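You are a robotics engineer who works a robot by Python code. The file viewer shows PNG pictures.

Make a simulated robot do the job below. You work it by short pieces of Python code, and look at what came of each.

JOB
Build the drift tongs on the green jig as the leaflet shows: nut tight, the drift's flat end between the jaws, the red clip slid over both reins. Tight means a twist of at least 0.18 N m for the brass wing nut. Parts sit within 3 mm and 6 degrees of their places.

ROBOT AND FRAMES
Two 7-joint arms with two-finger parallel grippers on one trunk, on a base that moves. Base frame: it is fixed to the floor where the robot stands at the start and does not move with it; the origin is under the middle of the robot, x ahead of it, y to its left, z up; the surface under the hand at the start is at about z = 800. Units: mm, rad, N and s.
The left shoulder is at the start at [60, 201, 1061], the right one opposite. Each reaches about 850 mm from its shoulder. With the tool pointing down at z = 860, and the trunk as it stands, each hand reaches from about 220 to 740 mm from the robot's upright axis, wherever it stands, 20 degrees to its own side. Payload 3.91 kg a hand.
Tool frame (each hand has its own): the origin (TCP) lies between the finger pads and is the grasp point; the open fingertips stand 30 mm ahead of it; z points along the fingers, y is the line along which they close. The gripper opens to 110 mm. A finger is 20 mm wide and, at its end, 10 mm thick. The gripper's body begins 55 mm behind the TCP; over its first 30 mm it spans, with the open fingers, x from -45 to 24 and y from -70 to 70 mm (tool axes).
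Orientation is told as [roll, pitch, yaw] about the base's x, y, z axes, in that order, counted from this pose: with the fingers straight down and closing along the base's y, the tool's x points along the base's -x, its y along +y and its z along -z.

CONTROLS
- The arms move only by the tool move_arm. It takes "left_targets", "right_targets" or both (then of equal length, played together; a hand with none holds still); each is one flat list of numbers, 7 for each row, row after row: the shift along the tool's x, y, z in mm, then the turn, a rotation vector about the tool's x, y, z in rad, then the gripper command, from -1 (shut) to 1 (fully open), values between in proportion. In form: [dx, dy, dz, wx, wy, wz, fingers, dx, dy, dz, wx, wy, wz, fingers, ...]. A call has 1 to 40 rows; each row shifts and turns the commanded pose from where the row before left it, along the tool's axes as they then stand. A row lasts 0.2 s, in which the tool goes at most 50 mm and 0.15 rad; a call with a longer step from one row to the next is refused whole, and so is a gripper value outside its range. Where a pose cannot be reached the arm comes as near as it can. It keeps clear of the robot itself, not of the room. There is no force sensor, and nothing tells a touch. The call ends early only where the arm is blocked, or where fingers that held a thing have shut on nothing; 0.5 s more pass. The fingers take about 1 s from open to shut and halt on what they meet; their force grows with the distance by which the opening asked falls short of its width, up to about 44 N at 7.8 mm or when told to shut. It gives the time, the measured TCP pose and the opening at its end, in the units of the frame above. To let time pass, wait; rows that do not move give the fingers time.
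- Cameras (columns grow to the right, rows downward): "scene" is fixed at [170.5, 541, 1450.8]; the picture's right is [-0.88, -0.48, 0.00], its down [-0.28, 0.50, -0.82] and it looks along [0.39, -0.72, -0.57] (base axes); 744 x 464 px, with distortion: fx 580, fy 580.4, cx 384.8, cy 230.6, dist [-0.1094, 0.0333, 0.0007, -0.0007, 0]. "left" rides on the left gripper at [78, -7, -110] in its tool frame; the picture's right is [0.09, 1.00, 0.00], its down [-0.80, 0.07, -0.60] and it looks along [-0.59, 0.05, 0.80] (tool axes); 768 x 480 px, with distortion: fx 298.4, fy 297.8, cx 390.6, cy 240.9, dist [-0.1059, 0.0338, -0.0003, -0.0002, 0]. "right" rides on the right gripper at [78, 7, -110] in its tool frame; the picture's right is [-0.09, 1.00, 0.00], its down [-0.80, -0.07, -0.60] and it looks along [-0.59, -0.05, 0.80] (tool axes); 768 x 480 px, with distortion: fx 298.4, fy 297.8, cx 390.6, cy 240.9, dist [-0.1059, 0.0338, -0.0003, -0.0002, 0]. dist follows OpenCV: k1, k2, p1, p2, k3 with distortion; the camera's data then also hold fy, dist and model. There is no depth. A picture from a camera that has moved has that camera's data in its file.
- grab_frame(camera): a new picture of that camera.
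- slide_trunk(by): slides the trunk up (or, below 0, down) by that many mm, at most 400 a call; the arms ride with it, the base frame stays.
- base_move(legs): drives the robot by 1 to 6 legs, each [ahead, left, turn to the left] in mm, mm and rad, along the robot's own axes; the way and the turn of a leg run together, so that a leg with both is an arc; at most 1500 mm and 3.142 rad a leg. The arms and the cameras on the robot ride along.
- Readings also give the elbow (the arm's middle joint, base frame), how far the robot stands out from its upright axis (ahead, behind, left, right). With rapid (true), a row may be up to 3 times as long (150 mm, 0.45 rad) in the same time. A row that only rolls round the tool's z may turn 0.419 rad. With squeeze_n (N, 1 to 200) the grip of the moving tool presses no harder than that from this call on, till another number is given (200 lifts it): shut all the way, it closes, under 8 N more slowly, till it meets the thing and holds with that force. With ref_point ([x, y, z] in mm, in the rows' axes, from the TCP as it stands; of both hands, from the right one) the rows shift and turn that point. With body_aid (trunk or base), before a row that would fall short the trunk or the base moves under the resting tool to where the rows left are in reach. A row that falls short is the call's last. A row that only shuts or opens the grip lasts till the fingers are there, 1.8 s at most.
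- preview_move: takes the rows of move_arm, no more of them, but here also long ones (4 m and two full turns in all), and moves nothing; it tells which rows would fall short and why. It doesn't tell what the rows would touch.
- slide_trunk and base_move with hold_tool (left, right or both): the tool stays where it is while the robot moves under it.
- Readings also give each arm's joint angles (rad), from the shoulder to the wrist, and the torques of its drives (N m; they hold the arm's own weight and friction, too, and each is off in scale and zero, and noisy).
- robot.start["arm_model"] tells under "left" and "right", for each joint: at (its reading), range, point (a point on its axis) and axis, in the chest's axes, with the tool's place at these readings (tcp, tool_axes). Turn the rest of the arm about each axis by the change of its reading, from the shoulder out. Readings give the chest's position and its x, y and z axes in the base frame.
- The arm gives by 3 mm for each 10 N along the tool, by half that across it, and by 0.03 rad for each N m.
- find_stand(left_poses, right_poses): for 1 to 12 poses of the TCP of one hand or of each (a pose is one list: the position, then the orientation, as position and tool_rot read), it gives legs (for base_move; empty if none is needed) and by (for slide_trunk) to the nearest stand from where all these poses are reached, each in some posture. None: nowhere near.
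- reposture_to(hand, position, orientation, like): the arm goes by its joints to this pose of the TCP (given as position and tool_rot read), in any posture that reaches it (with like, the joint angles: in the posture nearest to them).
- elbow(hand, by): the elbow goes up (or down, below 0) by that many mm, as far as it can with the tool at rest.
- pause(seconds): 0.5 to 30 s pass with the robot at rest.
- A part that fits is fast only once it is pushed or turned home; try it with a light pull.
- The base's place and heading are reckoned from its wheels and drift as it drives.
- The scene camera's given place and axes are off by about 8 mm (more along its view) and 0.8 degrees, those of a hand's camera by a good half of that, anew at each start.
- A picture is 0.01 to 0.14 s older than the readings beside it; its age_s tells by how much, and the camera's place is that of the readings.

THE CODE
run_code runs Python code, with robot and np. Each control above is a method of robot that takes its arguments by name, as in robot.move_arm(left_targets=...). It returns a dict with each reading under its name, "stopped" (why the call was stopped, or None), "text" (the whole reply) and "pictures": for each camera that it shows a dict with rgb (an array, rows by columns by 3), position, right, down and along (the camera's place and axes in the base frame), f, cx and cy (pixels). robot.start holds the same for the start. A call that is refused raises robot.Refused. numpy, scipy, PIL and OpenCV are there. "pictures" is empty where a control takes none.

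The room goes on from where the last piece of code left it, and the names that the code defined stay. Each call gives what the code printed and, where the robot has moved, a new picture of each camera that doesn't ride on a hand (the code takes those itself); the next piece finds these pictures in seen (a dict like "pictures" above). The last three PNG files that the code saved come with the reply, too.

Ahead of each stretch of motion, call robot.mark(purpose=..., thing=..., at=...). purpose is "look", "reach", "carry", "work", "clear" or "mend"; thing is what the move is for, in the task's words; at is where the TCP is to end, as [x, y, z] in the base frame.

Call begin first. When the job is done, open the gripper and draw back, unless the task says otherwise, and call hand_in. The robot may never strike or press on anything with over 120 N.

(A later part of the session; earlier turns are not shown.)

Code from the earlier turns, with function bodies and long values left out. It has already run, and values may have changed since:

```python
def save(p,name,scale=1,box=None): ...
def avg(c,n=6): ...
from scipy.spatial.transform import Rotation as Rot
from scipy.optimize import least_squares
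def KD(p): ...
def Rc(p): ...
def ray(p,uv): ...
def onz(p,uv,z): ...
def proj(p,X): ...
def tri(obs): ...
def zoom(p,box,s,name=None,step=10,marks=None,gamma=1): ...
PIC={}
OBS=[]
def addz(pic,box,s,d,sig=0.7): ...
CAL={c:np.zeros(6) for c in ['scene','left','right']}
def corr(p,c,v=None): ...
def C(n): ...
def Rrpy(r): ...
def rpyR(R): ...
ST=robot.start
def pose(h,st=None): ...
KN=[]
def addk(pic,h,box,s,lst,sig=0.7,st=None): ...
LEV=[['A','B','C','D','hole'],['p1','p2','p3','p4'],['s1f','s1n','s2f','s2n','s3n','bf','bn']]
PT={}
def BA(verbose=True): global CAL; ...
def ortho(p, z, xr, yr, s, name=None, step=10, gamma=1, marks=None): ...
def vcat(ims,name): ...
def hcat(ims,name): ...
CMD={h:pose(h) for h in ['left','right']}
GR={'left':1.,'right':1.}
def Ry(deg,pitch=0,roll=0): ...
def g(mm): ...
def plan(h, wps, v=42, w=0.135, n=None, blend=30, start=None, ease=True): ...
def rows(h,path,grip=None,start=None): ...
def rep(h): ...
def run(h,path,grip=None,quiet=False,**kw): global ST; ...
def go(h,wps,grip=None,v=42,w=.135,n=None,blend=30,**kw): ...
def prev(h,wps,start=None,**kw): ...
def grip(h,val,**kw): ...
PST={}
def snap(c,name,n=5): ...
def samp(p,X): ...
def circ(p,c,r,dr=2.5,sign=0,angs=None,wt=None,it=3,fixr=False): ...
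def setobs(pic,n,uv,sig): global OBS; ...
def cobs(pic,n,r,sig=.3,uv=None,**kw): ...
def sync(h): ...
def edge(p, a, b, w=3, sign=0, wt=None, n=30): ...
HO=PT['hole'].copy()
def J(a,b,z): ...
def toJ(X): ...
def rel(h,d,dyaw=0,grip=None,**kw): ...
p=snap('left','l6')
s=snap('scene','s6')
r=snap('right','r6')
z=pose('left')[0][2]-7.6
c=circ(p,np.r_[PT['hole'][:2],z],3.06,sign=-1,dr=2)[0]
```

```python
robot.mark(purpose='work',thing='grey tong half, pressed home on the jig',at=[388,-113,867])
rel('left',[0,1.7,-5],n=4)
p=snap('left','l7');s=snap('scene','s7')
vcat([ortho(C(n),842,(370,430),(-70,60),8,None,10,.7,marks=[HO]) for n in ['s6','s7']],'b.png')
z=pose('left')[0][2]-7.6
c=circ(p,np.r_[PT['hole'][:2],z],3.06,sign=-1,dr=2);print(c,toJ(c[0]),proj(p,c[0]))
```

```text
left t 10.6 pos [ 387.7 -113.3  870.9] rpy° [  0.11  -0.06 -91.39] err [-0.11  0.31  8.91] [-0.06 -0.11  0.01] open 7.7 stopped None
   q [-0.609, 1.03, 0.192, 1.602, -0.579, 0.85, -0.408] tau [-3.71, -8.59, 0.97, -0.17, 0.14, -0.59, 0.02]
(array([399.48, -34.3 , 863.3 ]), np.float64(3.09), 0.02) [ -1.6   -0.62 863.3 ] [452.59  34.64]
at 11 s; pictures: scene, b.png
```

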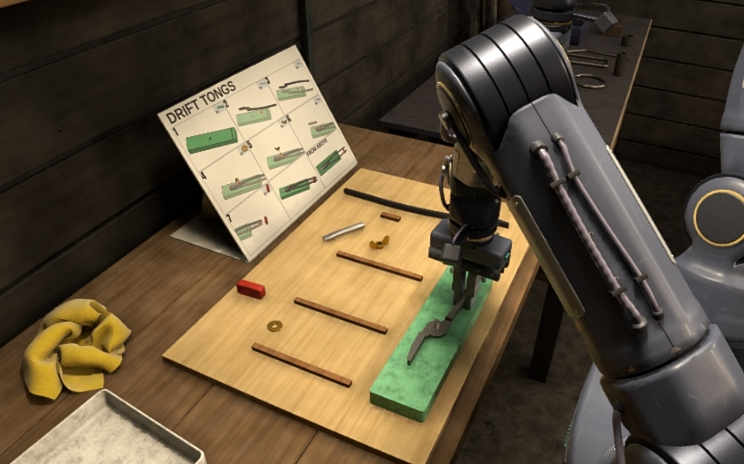

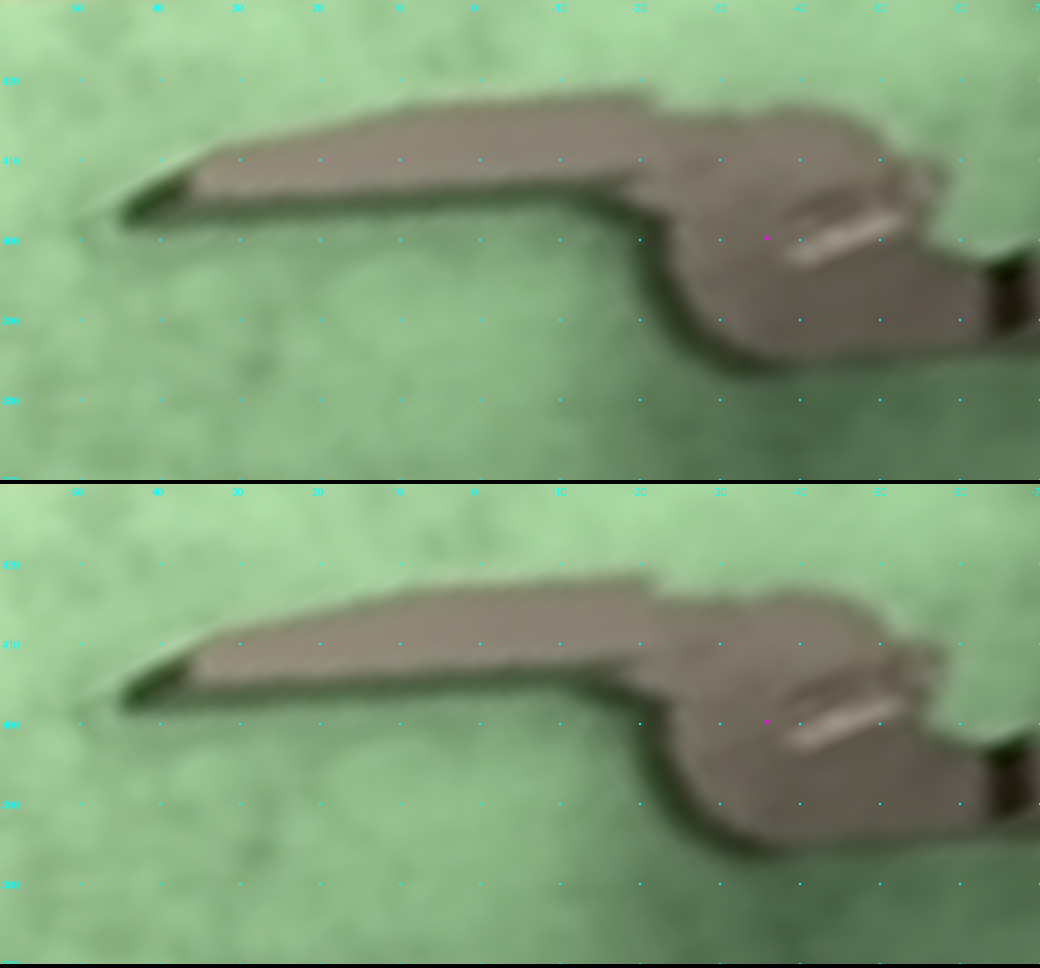

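```python
robot.mark(purpose='clear',thing='grey tong half',at=[388,-113,872])
rel('left',[0,0.2,9.3],n=3)
grip('left',g(24))
p=snap('left','l8');s=snap('scene','s8');r=snap('right','r8')
vcat([ortho(C(n),842,(370,430),(-70,60),8,None,10,.7,marks=[HO]) for n in ['s7','s8']],'b.png')
hcat([zoom(p,(300,0,560,280),2,step=20),zoom(r,(460,60,680,160),4,None,20,gamma=.7)],'a.png')
c=circ(p,np.r_[PT['hole'][:2],859.6],3.06,sign=-1,dr=2);print(c,toJ(c[0]),proj(p,c[0]))
print(circ(p,np.r_[PT['hole'][:2],842.1],16,dr=2,angs=np.r_[-90:10:5,160:180:5]))
```

```text
left t 11.6 pos [ 387.7 -112.5  872.1] rpy° [  0.06   0.17 -91.39] err [-0.11  0.91  0.81] [ 0.17 -0.06  0.01] open 7.7 stopped None
   q [-0.613, 1.025, 0.19, 1.606, -0.578, 0.855, -0.405] tau [-5.58, -16.22, 3.31, -3.55, 0.21, 0.07, -0.01]
left t 12.5 pos [ 387.3 -112.3  872.3] rpy° [  0.34  -0.17 -91.27] err [-0.51  1.11  1.01] [-0.18 -0.34  0.13] open 23.7 stopped None
   q [-0.611, 1.021, 0.19, 1.613, -0.579, 0.843, -0.403] tau [-4.77, -14.52, 1.82, -3.46, -0.09, -0.03, 0.03]
(array([399.53, -36.5 , 859.6 ]), np.float64(3.06), 0.03) [  0.6  -0.7 859.6] [453.83  36.84]
(array([399.84, -36.47, 842.1 ]), np.float64(15.99), 0.06)
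at 12 s; pictures: scene, b.png, a.png
```

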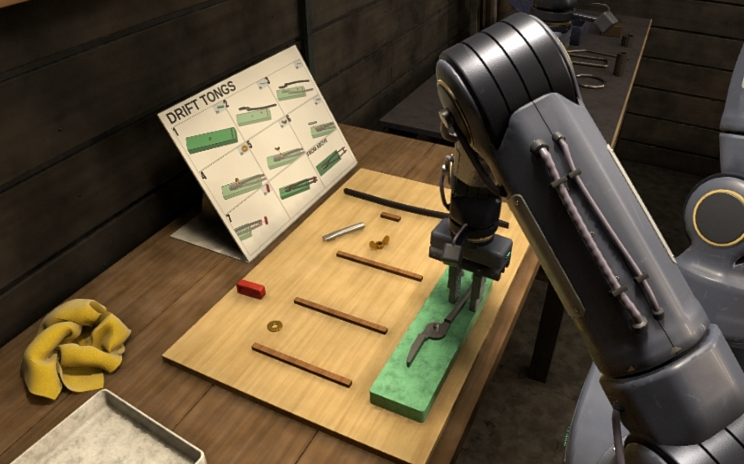

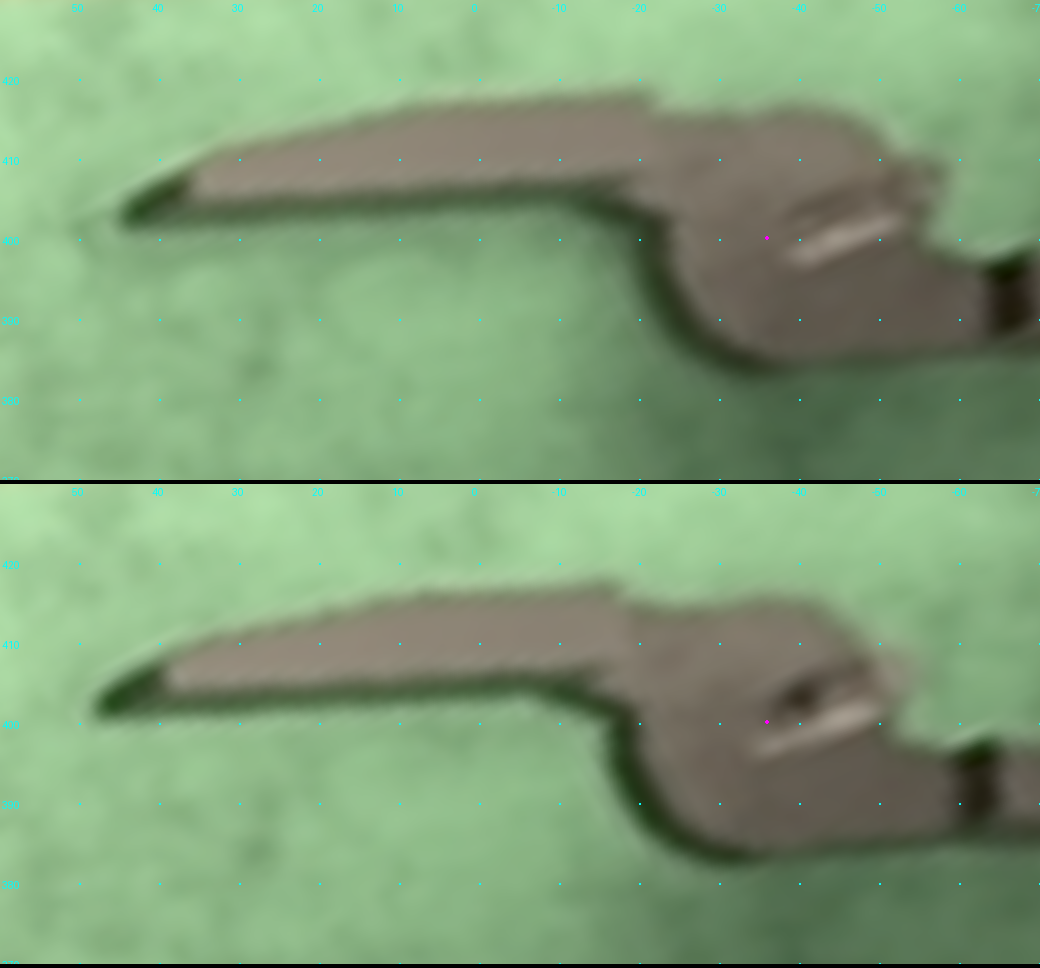

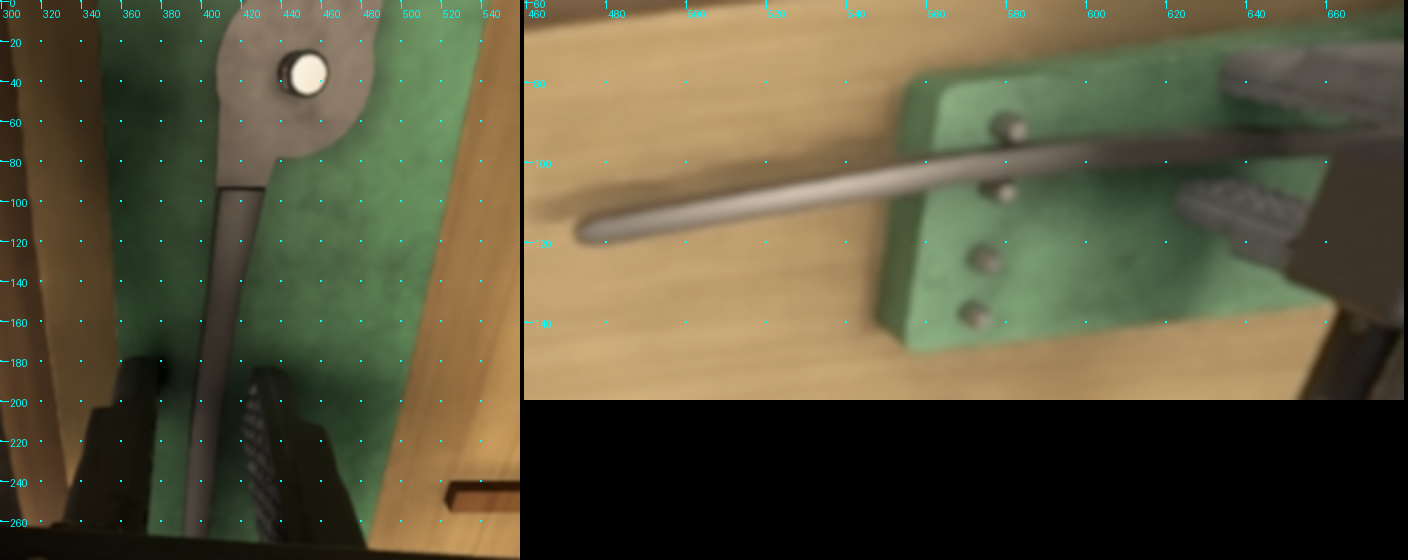

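```python
FK=[] # finger points in tool frame, seen by the own hand camera
def tool_cam(h,v=None):
    p=PIC[h+'0'][1];t,R=pose(h,robot.start);q=corr(p,h,v);q=dict(q)
    q['position']=R.T@(q['position']-t)
    for k in ['right','down','along']: q[k]=R.T@q[k]
    return q
def T(n):
    q=tool_cam(PIC[n][0]);q['rgb']=PIC[n][1]['rgb'];return q
for k in KN[:8]:
    h=k[0][:-1];t,R=pose(h,robot.start);FK.append((h,R.T@(k[1]-t),k[2],.6))
KN=KN[8:]
for n in ['l2','l3']: cobs(n,'hole',8.5,sign=1)
cobs('l2','stud',3.06,sign=-1,dr=1.5)
setobs('l4','s2n',proj(C('l4'),[474.4,-21.3,817.5]),.6);setobs('l4','s3n',proj(C('l4'),[483.2,-161.5,817.5]),.6)
setobs('l4','nut',(1246/2-.5,589/2-.5),1)
FIX={'hole':(840.4,.4)}
def BA(verbose=True):
    from collections import Counter
    cnt=Counter(o[1] for o in OBS)
    names=sorted(n for n in cnt if cnt[n]>1);cams=['scene','left','right']
    pics=[n for n in PIC if PIC[n][0]!='scene' and any(o[0]==n for o in OBS)]
    X0=[tri([(C(o[0]),o[2]) for o in OBS if o[1]==n])[0] for n in names]
    x0=np.r_[np.concatenate([CAL[c] for c in cams]),np.ravel(X0),np.zeros(6*len(pics)),0,0]
    sg={'scene':np.r_[6,6,10,[.01]*3],'left':np.r_[3,3,5,[.006]*3],'right':np.r_[3,3,5,[.006]*3]}
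    spics=set(o[0] for o in OBS if PIC[o[0]][0]=='scene')
    def f(x,det=False):
        cal={c:x[6*i:6*i+6] for i,c in enumerate(cams)}
        X=dict(zip(names,x[18:18+3*len(names)].reshape(-1,3)))
        dp=dict(zip(pics,x[18+3*len(names):-2].reshape(-1,6)))
        Q={n:corr(PIC[n][1],'scene',cal['scene']) for n in spics}
        for n in pics:
            c=PIC[n][0];q=corr(PIC[n][1],c,cal[c]);t=np.array(PST.get(n,robot.start)[c+'_position']);E=Rot.from_rotvec(dp[n][3:]).as_matrix()
            q['position']=t+dp[n][:3]+E@(q['position']-t)
            for k in ['right','down','along']: q[k]=E@q[k]
            Q[n]=q
        oo=[o for o in OBS if o[1] in X]
        r=[(proj(Q[o[0]],X[o[1]])-o[2])/o[3] for o in oo]
        TC={h:tool_cam(h,cal[h]) for h in cams[1:]}
        rk=[(proj(TC[k[0]],k[1]+[np.sign(k[1][0])*x[-2],np.sign(k[1][1])*x[-1],0])-k[2])/k[3] for k in FK]+[(proj(Q[k[0]],k[1])-k[2])/k[3] for k in KN]
        if det:
            for o,e in zip(oo,r):
                if np.abs(e).max()>1.8: print('  out',o[0],o[1],e*o[3])
            print('rms',np.sqrt(np.mean(np.square(r))),'known',np.round(np.ravel(rk),1),'dfinger',x[-2:])
            if verbose:
                for n in pics: print('  ',n,dp[n][:3],np.degrees(dp[n][3:]))
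        r+=rk
        for L in LEV:
            z=np.array([X[n][2] for n in L if n in X]); r.append((z-z.mean())/.4)
        r+=[[(X[n][2]-z)/s] for n,(z,s) in FIX.items()]
        r+=[cal[c]/sg[c] for c in cams]+[dp[n]/np.r_[[.5]*3,[.0025]*3] for n in pics]+[x[-2:]/1.0]
        return np.concatenate(r)
    s=least_squares(f,x0,x_scale='jac')
    f(s.x,True)
    for i,c in enumerate(cams): CAL[c]=s.x[6*i:6*i+6].copy(); print(c,CAL[c][:3],np.degrees(CAL[c][3:]))
    sd=np.sqrt(np.diag(np.linalg.inv(s.jac.T@s.jac)))
    for i,n in enumerate(names):
        PT[n]=s.x[18+3*i:21+3*i].copy()
        if verbose: print(n,PT[n],sd[18+3*i:21+3*i])
BA()
print(tool_cam('left')['position'],tool_cam('right')['position'])
hcat([ortho(C(n),827,(390,760),(-400,-320),3,None,20,.7) for n in ['right0','left0','s8']],'a.png')
hcat([ortho(C(n),820,(570,710),(-270,-165),4,None,20,.7) for n in ['right0','l4','s8']],'b.png')
zoom(C('l4'),(600,250,768,480),5,'c.png',20,gamma=.8)
```

```text
l2 hole [400.16 -37.66 836.09] 8.56 0.09
l3 hole [399.28 -37.27 836.09] 8.56 0.09
l2 stud [506.07  39.57 840.96] 3.06 0.02
rms 0.5180321715355815 known [-0.2  0.1  0.5  0.9  0.  -0.6  0.1 -1.1 -0.5  0.5  0.1 -0.2 -0.3 -0.5 -0.1 -0.3  1.  -0.2 -0.4  0.9  0.2  1.1] dfinger [-0.4   1.24]
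   left0 [-0.02  0.1   0.18] [-0.06  0.04 -0.02]
   right0 [0.33 0.44 0.17] [-0.   -0.06 -0.05]
   l1 [-0.04 -0.61  0.51] [-0.02 -0.01 -0.05]
   l2 [-0.73  0.43 -0.23] [-0.01 -0.01  0.03]
   l3 [ 0.16  0.07 -0.14] [ 0.   -0.02 -0.01]
   l4 [ 0.15 -0.37  0.09] [-0.02 -0.02 -0.1 ]
scene [ 4.33 -2.01 -0.45] [-0.11 -0.24 -0.54]
left [-4.07  4.14 -5.73] [-0.02 -0.42 -0.2 ]
right [-5.25 -2.44  1.55] [-0.19 -0.45 -0.32]
A [ 449.11 -195.34  839.79] [0.67 0.71 0.59]
B [ 370.5  -199.94  839.58] [0.6  0.69 0.58]
C [430.33 106.23 839.83] [0.78 0.84 0.61]
D [351.63 101.63 839.66] [0.74 0.81 0.61]
bf [ 641.45 -301.23  821.43] [1.16 1.04 0.79]
bhole [ 484.76 -370.49  826.83] [0.95 1.03 1.34]
bn [ 601.96 -303.54  821.34] [1.07 0.99 0.78]
hole [399.82 -35.13 839.9 ] [0.38 0.4  0.36]
nut [ 592.63 -207.    824.22] [2.06 2.12 2.47]
p1 [ 435.72 -178.45  849.02] [0.64 0.68 0.72]
p2 [ 418.83 -179.32  848.98] [0.62 0.68 0.72]
p3 [ 398.23 -180.6   849.04] [0.6  0.67 0.71]
p4 [ 380.89 -181.67  849.09] [0.59 0.67 0.71]
s1f [631.06 104.56 821.67] [0.99 0.97 0.78]
s1n [467.13  93.61 821.62] [0.68 0.77 0.74]
s2f [638.77 -10.39 821.48] [0.85 0.73 0.78]
s2n [474.2  -20.65 821.37] [0.47 0.52 0.72]
s3n [ 483.09 -160.66  821.31] [0.58 0.62 0.74]
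stud [504.66  41.52 844.99] [0.43 0.49 0.95]
washer [632.06  53.26 815.77] [0.7  0.64 0.89]
[  78.31  -11.2  -116.55] [  79.43    2.   -106.44]
at 12 s; pictures: a.png, b.png, c.png
```

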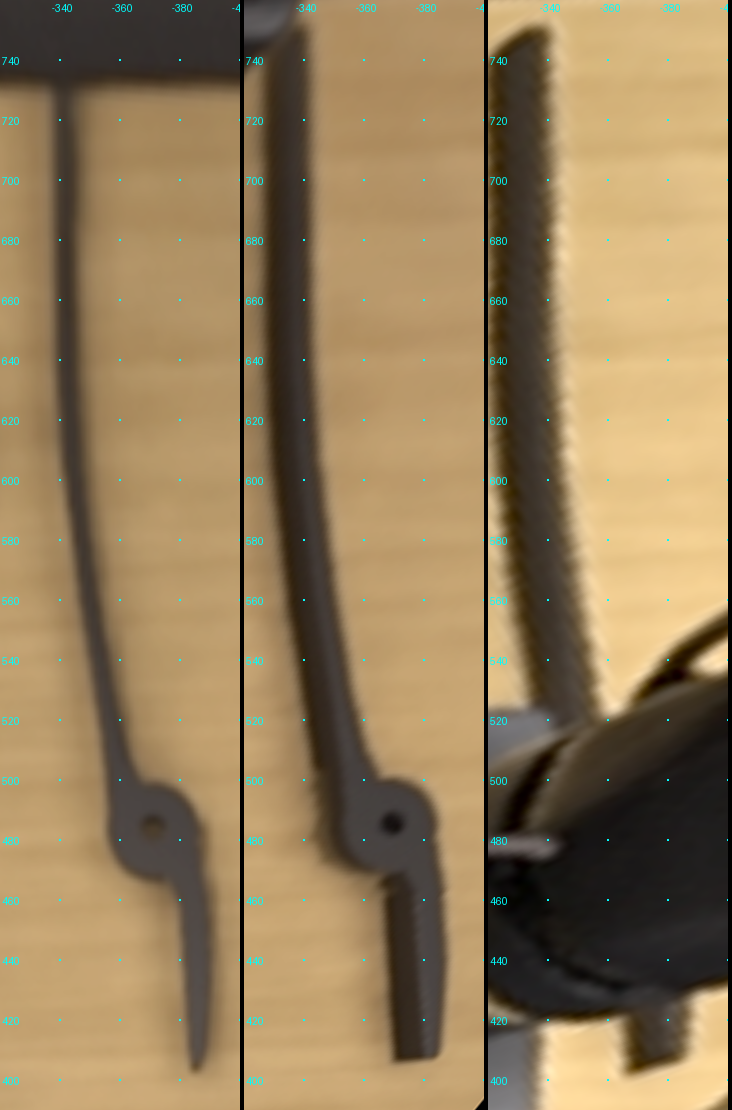

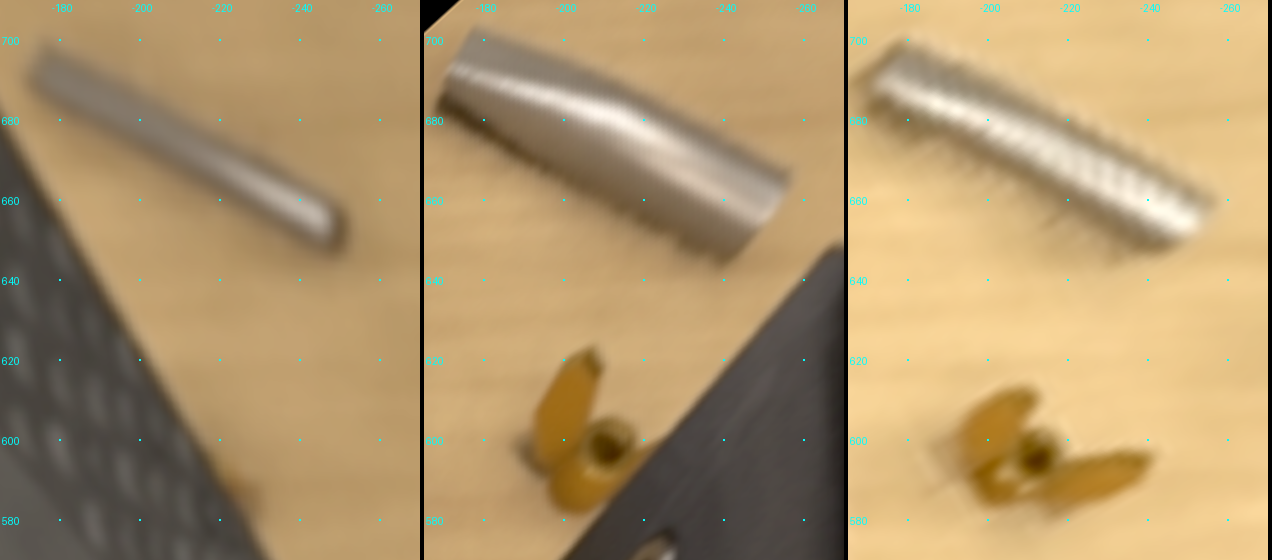

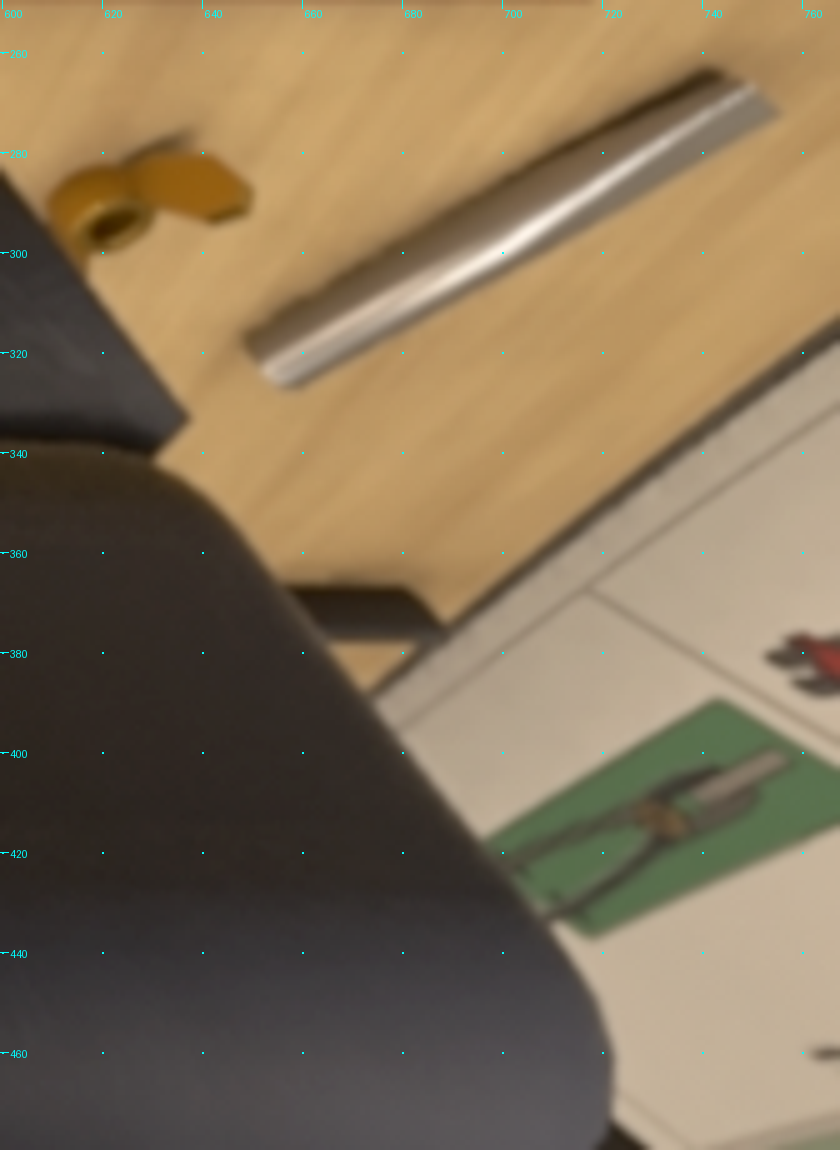

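```python
HO=PT['hole'].copy()
u=(PT['p1']+PT['p2']+PT['p3']+PT['p4'])/4-HO;u[2]=0;u/=np.linalg.norm(u);vv=np.array([-u[1],u[0],0])
def go2(wl,wr,gl=None,gr=None,v=42,w=.135,blend=30,**kw):
    global ST
    n=max(len(plan('left',wl,v,w,None,blend)),len(plan('right',wr,v,w,None,blend)))
    pl=plan('left',wl,v,w,n,blend);pr=plan('right',wr,v,w,n,blend)
    if callable(gl): gl=[gl(q[0]) for q in pl]
    if callable(gr): gr=[gr(q[0]) for q in pr]
    a=rows('left',pl,gl);b=rows('right',pr,gr)
    ST=robot.move_arm(left_targets=a,right_targets=b,**kw)
    CMD['left']=pl[-1];CMD['right']=pr[-1];GR['left']=a[-1];GR['right']=b[-1];rep('left');rep('right')
    if ST['stopped']: print(ST['text'])
c=CMD['left'][0]
wl=[((c[0],c[1],935),None),((632,53,935),Ry(-90)),((632,53,905),Ry(-90))]
wr=[((558,-349.6,895),Ry(8.5))]
prev('left',[((c[0],c[1],935),Ry(-90)),((632,53,935),Ry(-90)),((632,53,844),Ry(-90))])
prev('right',wr+[((558,-349.6,846),Ry(8.5)),((420,-110,915),Ry(-82))])
```

```text
every row is in reach
right hand would fall short: row 3 (row 3: the arm would meet the other arm; short by 126.0 mm and 0.698 rad; the last pose is in reach with the trunk moved by -250.0 mm; with body_aid the robot looks for a place from which the rows are in reach)
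at 12 s; pictures: scene
```

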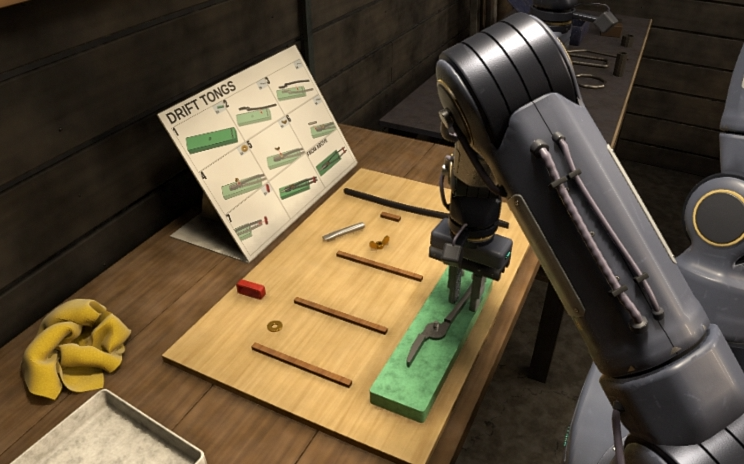

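```python
robot.mark(purpose='reach',thing='black tong half (right hand); washer (left hand)',at=[558,-350,846])
go2(wl,wr,lambda q:g(24) if q[2]<900 else g(45),g(36))
r=snap('right','r9');p=snap('left','l9');s=snap('scene','s9')
save(r,'a.png',2);save(p,'b.png',2)
```

```text
left t 15.1 pos [630.9  53.5 903.5] rpy° [  0.     0.06 -89.9 ] err [-1.1  0.5 -1.5] [0.06 0.   0.1 ] open 44.9 stopped None
   q [-0.19, 1.162, 0.19, 0.878, -0.539, 1.255, -1.087] tau [-7.49, -19.0, 1.43, -4.1, -0.1, -0.16, 0.12]
right t 15.1 pos [ 557.  -349.9  894.3] rpy° [-0.29 -0.06  8.82] err [-1.  -0.3 -0.7] [-0.27 -0.1   0.32] open 36.0 stopped None
   q [0.321, 0.78, 0.127, 1.306, -0.511, 1.031, -0.127] tau [-5.22, -16.53, 2.75, -4.95, 0.04, 0.01, 0.04]
at 15 s; pictures: scene, a.png, b.png
```

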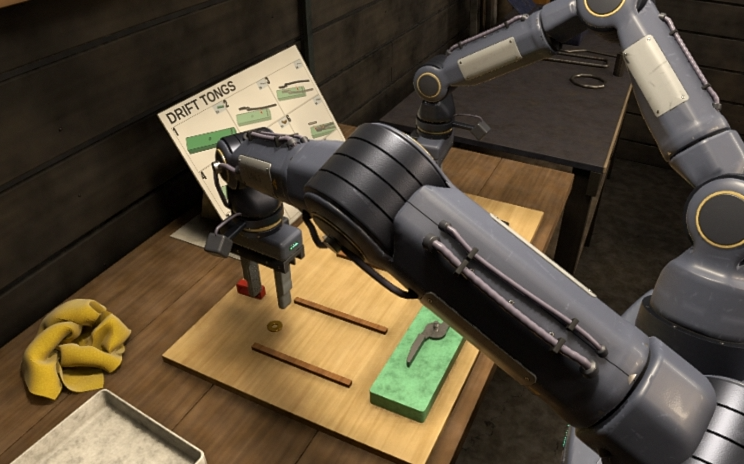

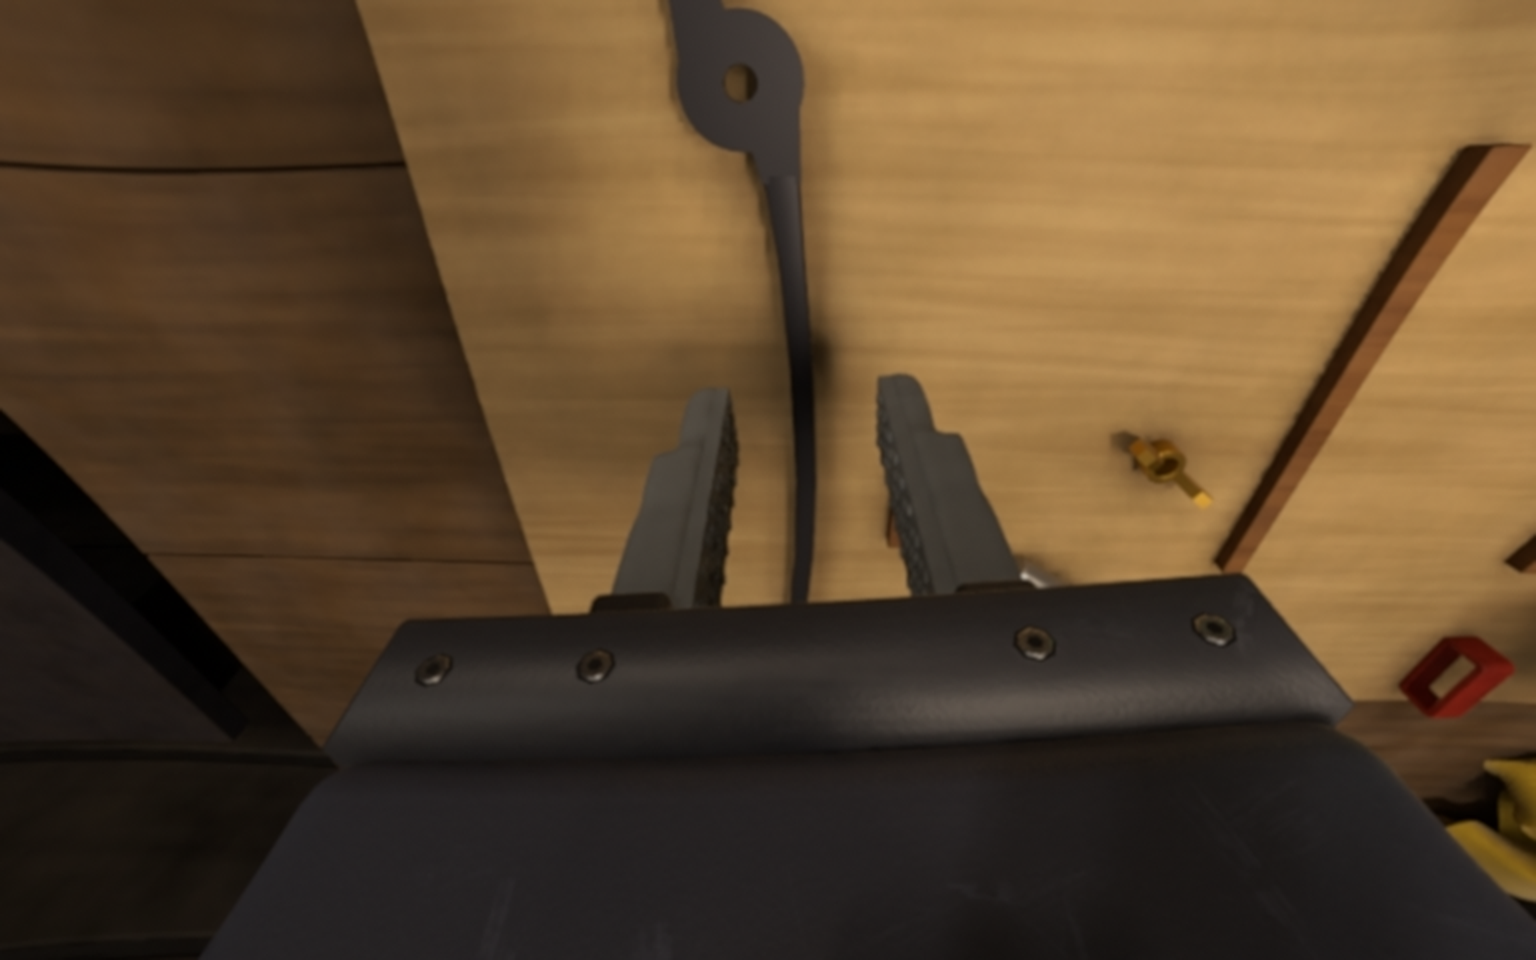

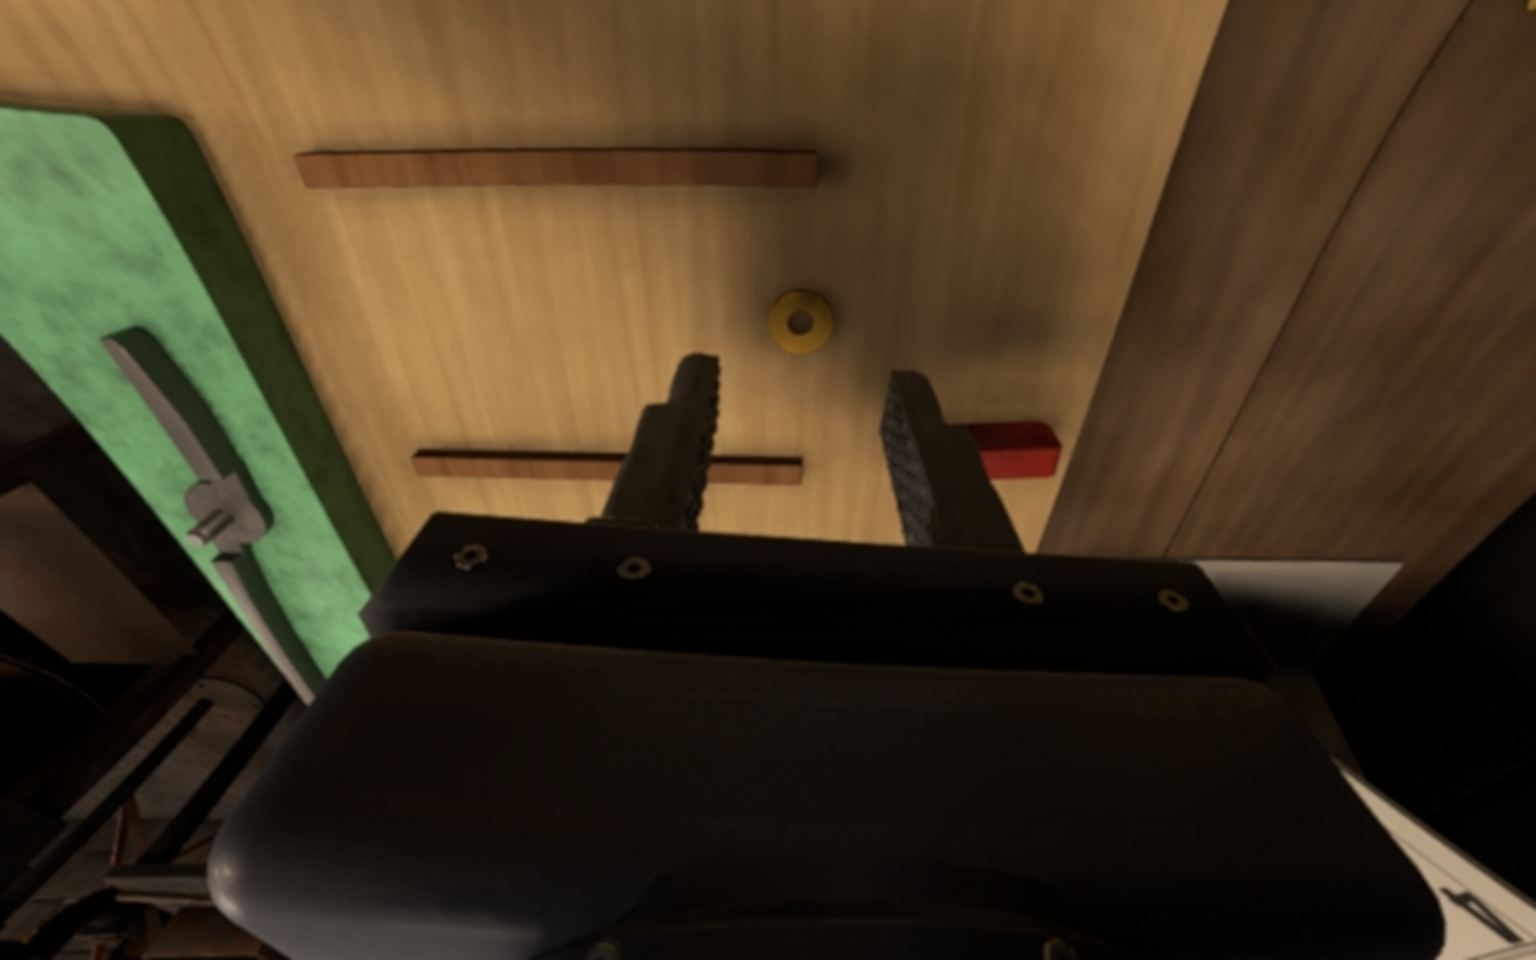

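```python
cobs('r9','bhole',4.3,dr=1.5)
print(circ(C('r9'),PT['bhole'],16,dr=2,angs=np.r_[100:190:5,280:360:5]))
cobs('l9','washer',12.5,sign=1,wt=[.1,.3,1])
addz('l9',(0,0),2,dict(s1n=(301,172),s1f=(818,170),s2n=(416,466),s2f=(802,474)),.6)
addz('l9',(0,0),2,dict(stud2=(198,540)),.6)
setobs('l8','stud2',[453.83,36.84],.3)
addz('r9',(0,0),2,dict(nut=(1166,466),s3n=(1512,145),s3f=(1232,570)),.8)
addz('l4',(0,0),2,dict(s3f=(1444,490)),.7)
addz('scene0',(220,180),5,dict(s3f=(588,360)),.7)
LEV[2].append('s3f')
BA()
HO=PT['hole'].copy()
ortho(C('r9'),823,(470,650),(-395,-325),6,'a.png',10,.7)
for x0,x1,y0,y1 in [(548,568,-351,-348),(620,638,-342.5,-341.5)]:
  for dy,sg in [(4,1),(-4,-1)]: print(edge(C('r9'),(x0,y0+dy,822),(x1,y1+dy,822),3,sg))
```

```text
r9 bhole [ 484.71 -371.91  826.83] 4.09 0.18
(array([ 484.94, -372.17,  826.83]), np.float64(15.9), 0.03)
l9 washer [632.22  51.43 815.77] 12.95 0.2
rms 0.5186401059221958 known [-0.4  0.3  0.4  1.1  0.1 -1.   0.3 -1.4 -0.3  0.8  0.3 -0.1 -0.5 -0.7 -0.2 -0.4  1.1 -0.2 -0.5  0.8  0.2  1. ] dfinger [-0.4   1.21]
   left0 [0.11 0.15 0.09] [-0.01  0.01  0.03]
   right0 [0.19 0.27 0.2 ] [-0.02 -0.02 -0.06]
   l1 [ 0.04 -0.77  0.56] [-0.04 -0.03 -0.08]
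   l2 [-0.72  0.28 -0.23] [-0.01 -0.01  0.02]
   l3 [ 0.19 -0.02 -0.12] [-0.   -0.02  0.  ]
   l4 [ 0.16 -0.33  0.07] [-0.01  0.01 -0.13]
   l8 [ 0.19 -0.29  0.04] [-0.   -0.   -0.03]
   r9 [-0.02  0.2   0.06] [ 0.04 -0.03 -0.04]
   l9 [-0.29  0.56 -0.05] [ 0.03  0.04 -0.06]
scene [ 3.49 -1.48  0.77] [-0.08 -0.17 -0.45]
left [-3.44  4.21 -5.54] [ 0.   -0.62 -0.14]
right [-5.22 -2.48  1.5 ] [-0.2  -0.47 -0.26]
A [ 448.96 -195.53  839.78] [0.64 0.69 0.58]
B [ 370.35 -199.98  839.56] [0.58 0.67 0.58]
C [430.7  106.   839.83] [0.75 0.8  0.61]
D [352.08 101.59 839.65] [0.7  0.78 0.6 ]
bf [ 641.12 -301.86  821.35] [1.04 0.95 0.71]
bhole [ 484.69 -371.53  826.41] [0.53 0.53 1.18]
bn [ 601.64 -304.1   821.26] [0.96 0.91 0.7 ]
hole [399.93 -35.14 839.88] [0.37 0.38 0.35]
nut [ 593.85 -209.16  822.12] [0.7  0.63 0.87]
p1 [ 435.62 -178.6   848.96] [0.62 0.66 0.71]
p2 [ 418.72 -179.44  848.91] [0.6  0.66 0.71]
p3 [ 398.12 -180.68  848.97] [0.58 0.65 0.7 ]
p4 [ 380.78 -181.72  849.02] [0.57 0.65 0.7 ]
s1f [631.7  104.16 821.56] [0.55 0.57 0.7 ]
s1n [467.44  93.72 821.52] [0.57 0.54 0.64]
s2f [638.67 -10.78 821.33] [0.55 0.58 0.68]
s2n [474.4  -20.98 821.21] [0.4  0.44 0.63]
s3f [ 647.35 -150.64  821.33] [0.83 0.68 0.69]
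s3n [ 482.78 -160.76  821.26] [0.47 0.52 0.62]
stud [505.02  41.21 845.06] [0.38 0.42 0.92]
stud2 [400.1  -35.48 860.7 ] [0.51 0.58 0.98]
washer [631.8   52.42 816.31] [0.45 0.47 0.71]
(array([ 548.25, -348.67,  822.  ]), array([ 568.31, -346.05,  822.  ]), 2.19)
(array([ 548.31, -357.07,  822.  ]), array([ 568.23, -353.51,  822.  ]), 0.04)
(array([ 620.1 , -340.27,  822.  ]), array([ 638.09, -339.1 ,  822.  ]), 0.05)
(array([ 620.08, -347.94,  822.  ]), array([ 638.08, -346.99,  822.  ]), 0.09)
at 15 s; pictures: a.png
```

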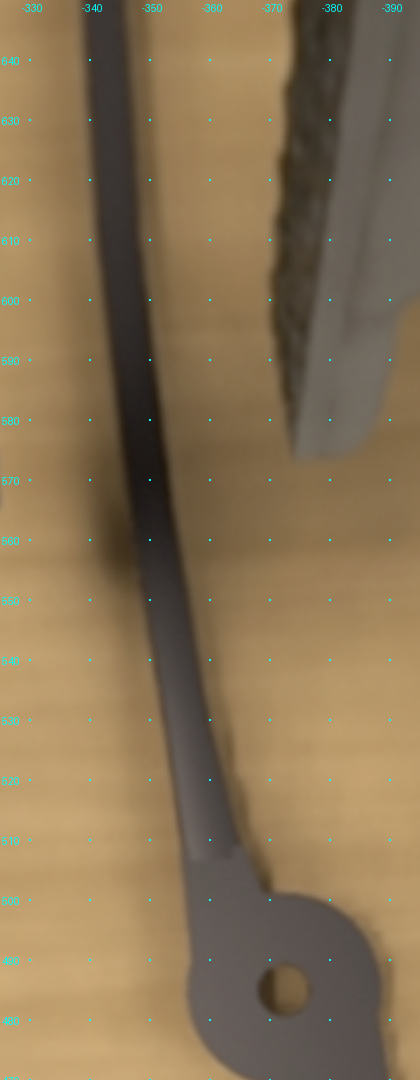

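```python
go('right',[((559,-351,846.6),Ry(9))],v=25)
r=snap('right','r10')
grip('right',-1)
r=snap('right','r11')
vcat([zoom(C('r10'),(200,0,700,300),2,step=20,gamma=.7),zoom(r,(200,0,700,300),2,step=20,gamma=.7)],'a.png')
for n in ['r10','r11']: print(circ(C(n),PT['bhole'],4.3,dr=1.5),circ(C(n),PT['bhole'],16,dr=2,angs=np.r_[80:140:5,240:360:5]))
prev('right',[((559,-351,920),Ry(9)),((420,-110,920),Ry(-82)),((420,-110,872),Ry(-82))])
```

```text
right t 16.5 pos [ 557.  -350.   849.7] rpy° [0.06 0.17 9.11] err [-2.   1.   3.1] [0.03 0.18 0.11] open 36.0 stopped None
   q [0.342, 0.862, 0.108, 1.306, -0.525, 0.944, -0.129] tau [-5.97, -18.02, 2.15, -4.18, -0.01, -0.1, 0.08]
right t 17.5 pos [ 557.5 -349.6  849.7] rpy° [0.17 0.17 9.17] err [-1.5  1.4  3.1] [0.14 0.2  0.17] open 7.4 stopped None
   q [0.342, 0.864, 0.11, 1.302, -0.525, 0.948, -0.129] tau [-5.61, -17.84, 2.2, -4.39, -0.1, -0.05, 0.08]
(array([ 484.44, -371.6 ,  826.41]), np.float64(4.14), 0.14) (array([ 484.52, -371.86,  826.41]), np.float64(16.06), 0.41)
(array([ 485.35, -371.14,  826.41]), np.float64(4.16), 0.13) (array([ 485.36, -371.46,  826.41]), np.float64(16.18), 0.4)
every row is in reach
at 18 s; pictures: scene, a.png
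```

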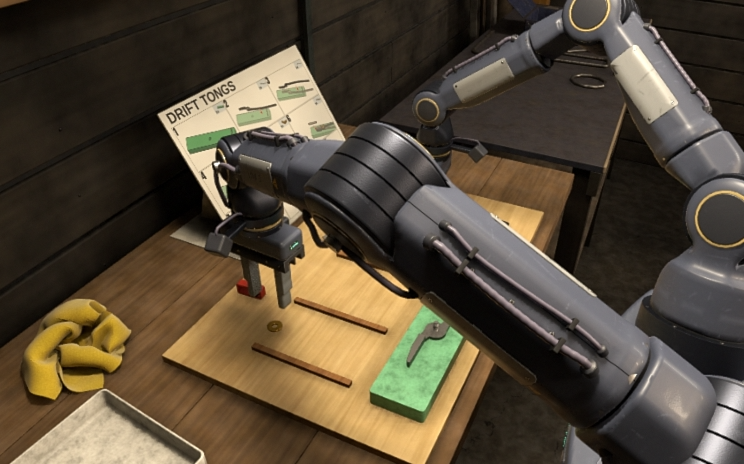

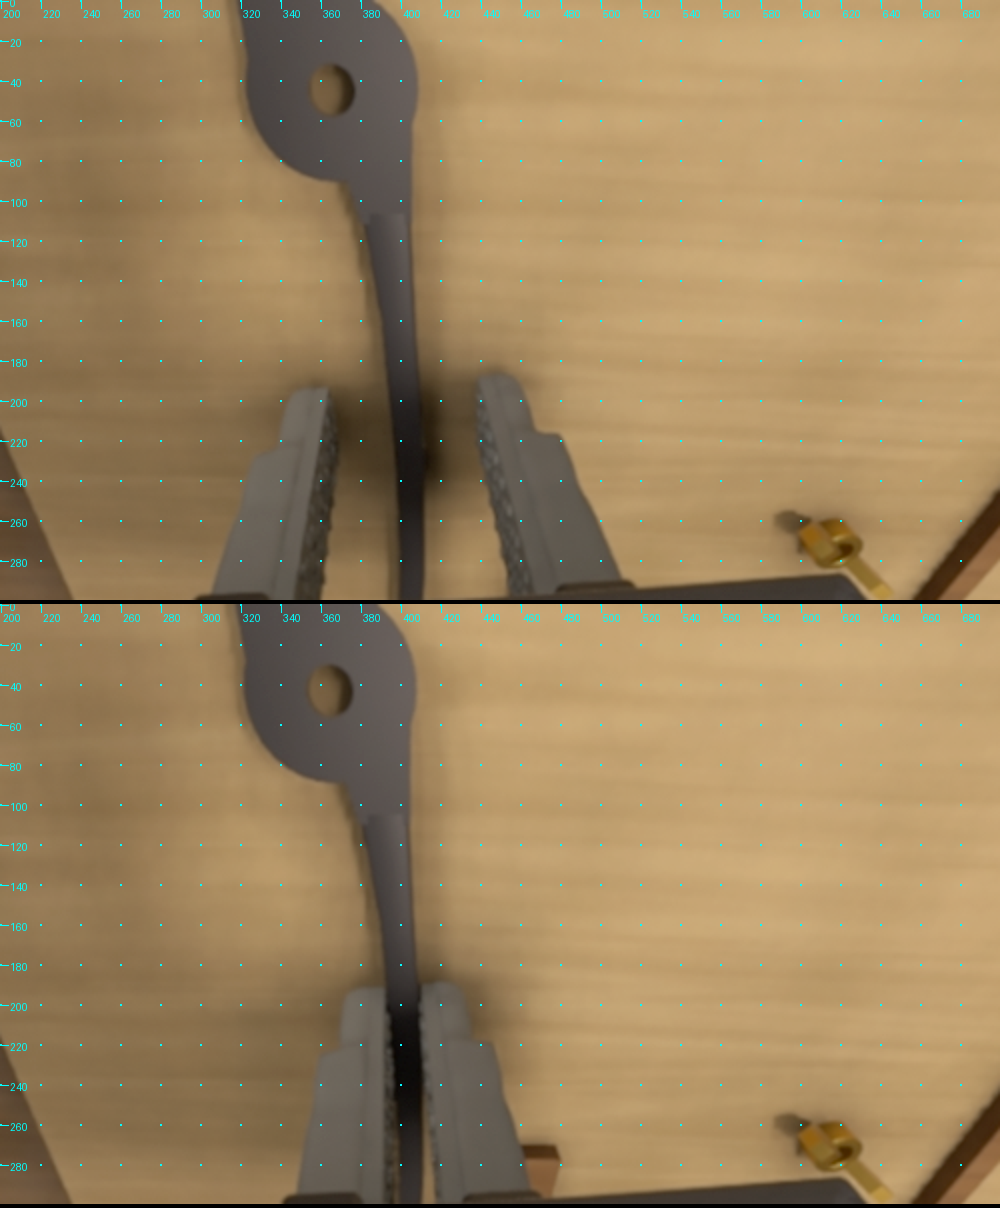

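```python
for n in ['l1','l2','l4','l5','l8','r9','r10','r11']: print(n,PST[n]['chest position'],PST[n]['trunk travel left (down, up)'],PST[n]['left_position'],PST[n]['right_position'],PST[n]['robot x, y, heading'])
AM=robot.start['arm_model']
def fk(h,st):
    m=AM[h];q=np.array(st[h+'_joint angles'])-m['at'];Rr=np.eye(3);tt=np.zeros(3)
    for i in range(7):
        a=np.array(m['axis'][i]);pt=np.array(m['point'][i]);Ri=Rot.from_rotvec(a/np.linalg.norm(a)*q[i]).as_matrix()
        tt=tt+Rr@(pt-Ri@pt);Rr=Rr@Ri
    Ac=np.array(st['chest axes']).T
    return np.array(st['chest position'])+Ac@(Rr@m['tcp']+tt)
for n in ['r9','r10','r11']: print(fk('right',PST[n]))
hcat([ortho(C(n),821.3,(570,660),(-320,-140),3,None,20,.7) for n in ['r9','r10','r11']],'a.png')
for n in ['r9','r10','r11','l4']: print(n,edge(C(n),PT['s3n']+[20,6.2,0],PT['s3n']+[90,10.5,0],3,1,[0,1,1]))
for n in ['r9','r10','r11']: print(circ(C(n),PT['bhole'],16,dr=2,sign=1,wt=[1,.3,-1],angs=np.r_[85:140:3,270:355:3]))
```

```text
l1 [1.7, -1.5, 1060.8] [-505.0, 85.0] [495.9, -38.2, 896.0] [387.1, -394.3, 1100.7] [1.3, 2.2, -0.005]
l2 [1.7, -1.6, 1060.8] [-505.0, 85.0] [493.2, -36.4, 848.2] [387.0, -394.3, 1100.7] [1.3, 2.2, -0.005]
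l4 [1.6, -1.8, 1060.8] [-505.0, 85.0] [388.2, -112.6, 879.3] [387.3, -394.2, 1100.7] [1.3, 2.2, -0.005]
l5 [1.4, -1.8, 1060.9] [-505.0, 85.0] [387.7, -113.3, 870.9] [387.0, -394.3, 1100.8] [1.3, 2.2, -0.005]
l8 [1.4, -1.8, 1060.8] [-505.0, 85.0] [387.3, -112.3, 872.3] [387.1, -394.3, 1100.7] [1.3, 2.2, -0.005]
r9 [4.6, -1.1, 1060.9] [-505.0, 85.0] [630.9, 53.5, 903.5] [557.0, -349.9, 894.3] [1.3, 2.2, -0.005]
r10 [4.6, -1.1, 1060.9] [-505.0, 85.0] [630.8, 53.3, 904.0] [557.0, -350.0, 849.7] [1.3, 2.2, -0.005]
r11 [4.6, -1.1, 1060.9] [-505.0, 85.0] [630.9, 53.4, 903.9] [557.5, -349.6, 849.7] [1.3, 2.2, -0.005]
[ 556.97 -349.37  895.9 ]
[ 557.64 -350.57  850.05]
[ 558.24 -350.14  850.14]
r9 (array([ 502.78, -154.59,  821.26]), array([ 572.79, -150.47,  821.26]), 0.04)
r10 (array([ 502.67, -152.68,  821.26]), array([ 572.71, -149.13,  821.26]), 1.6)
r11 (array([ 502.68, -152.91,  821.26]), array([ 572.63, -147.72,  821.26]), 1.59)
l4 (array([ 502.94, -157.13,  821.26]), array([ 572.94, -152.8 ,  821.26]), 1.9)
(array([ 484.85, -372.18,  826.41]), np.float64(15.95), 0.05)
(array([ 484.6 , -371.82,  826.41]), np.float64(16.01), 0.03)
(array([ 485.43, -371.42,  826.41]), np.float64(16.13), 0.04)
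at 18 s; pictures: a.png
```

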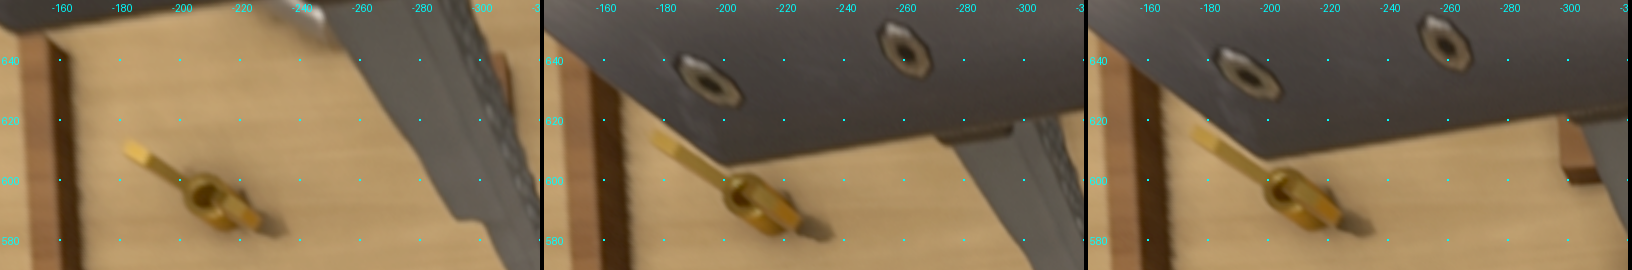

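```python
def bl(n,zt=22.3):
    t,R=pose('right',PST[n]);c0=t+R@np.array([74.8,-10,zt])
    yaw=np.degrees(PST[n]['right_tool_rot'][2])-9
    c,r,e=circ(C(n),c0,16,dr=2.5,angs=np.r_[85:140:3,270:355:3]+yaw)
    c2,r2,e2=circ(C(n),c,4.3,dr=1.2)
    print(n,'boss',c,r,e,'tool',R.T@(c-t),'hole',R.T@(c2-t),r2,e2);return R.T@(c-t)
bl('r11')
robot.mark(purpose='carry',thing='black tong half',at=[420,-110,875])
rel('right',[0,0,35],v=20)
r=snap('right','r12');ht=bl('r12')
vcat([zoom(C('r11'),(200,0,700,300),2,step=20,gamma=.7),zoom(r,(200,0,700,300),2,step=20,gamma=.7)],'a.png')
```

```text
r11 boss [ 485.4  -371.31  827.59] 15.99 0.04 tool [ 74.57 -10.02  22.3 ] hole [74.62 -9.74 22.3 ] 4.12 0.13
right t 18.4 pos [ 558.6 -349.5  882.8] rpy° [0.17 0.29 9.17] err [-0.4  1.5  1.2] [0.12 0.31 0.17] open 7.4 stopped None
   q [0.325, 0.803, 0.12, 1.297, -0.504, 1.018, -0.141] tau [-6.28, -18.49, 2.63, -5.33, 0.01, -0.05, 0.06]
r12 boss [ 484.98 -372.83  860.84] 16.26 0.04 tool [ 76.29 -11.37  22.3 ] hole [ 76.27 -11.05  22.3 ] 4.2 0.04
at 18 s; pictures: scene, a.png
```

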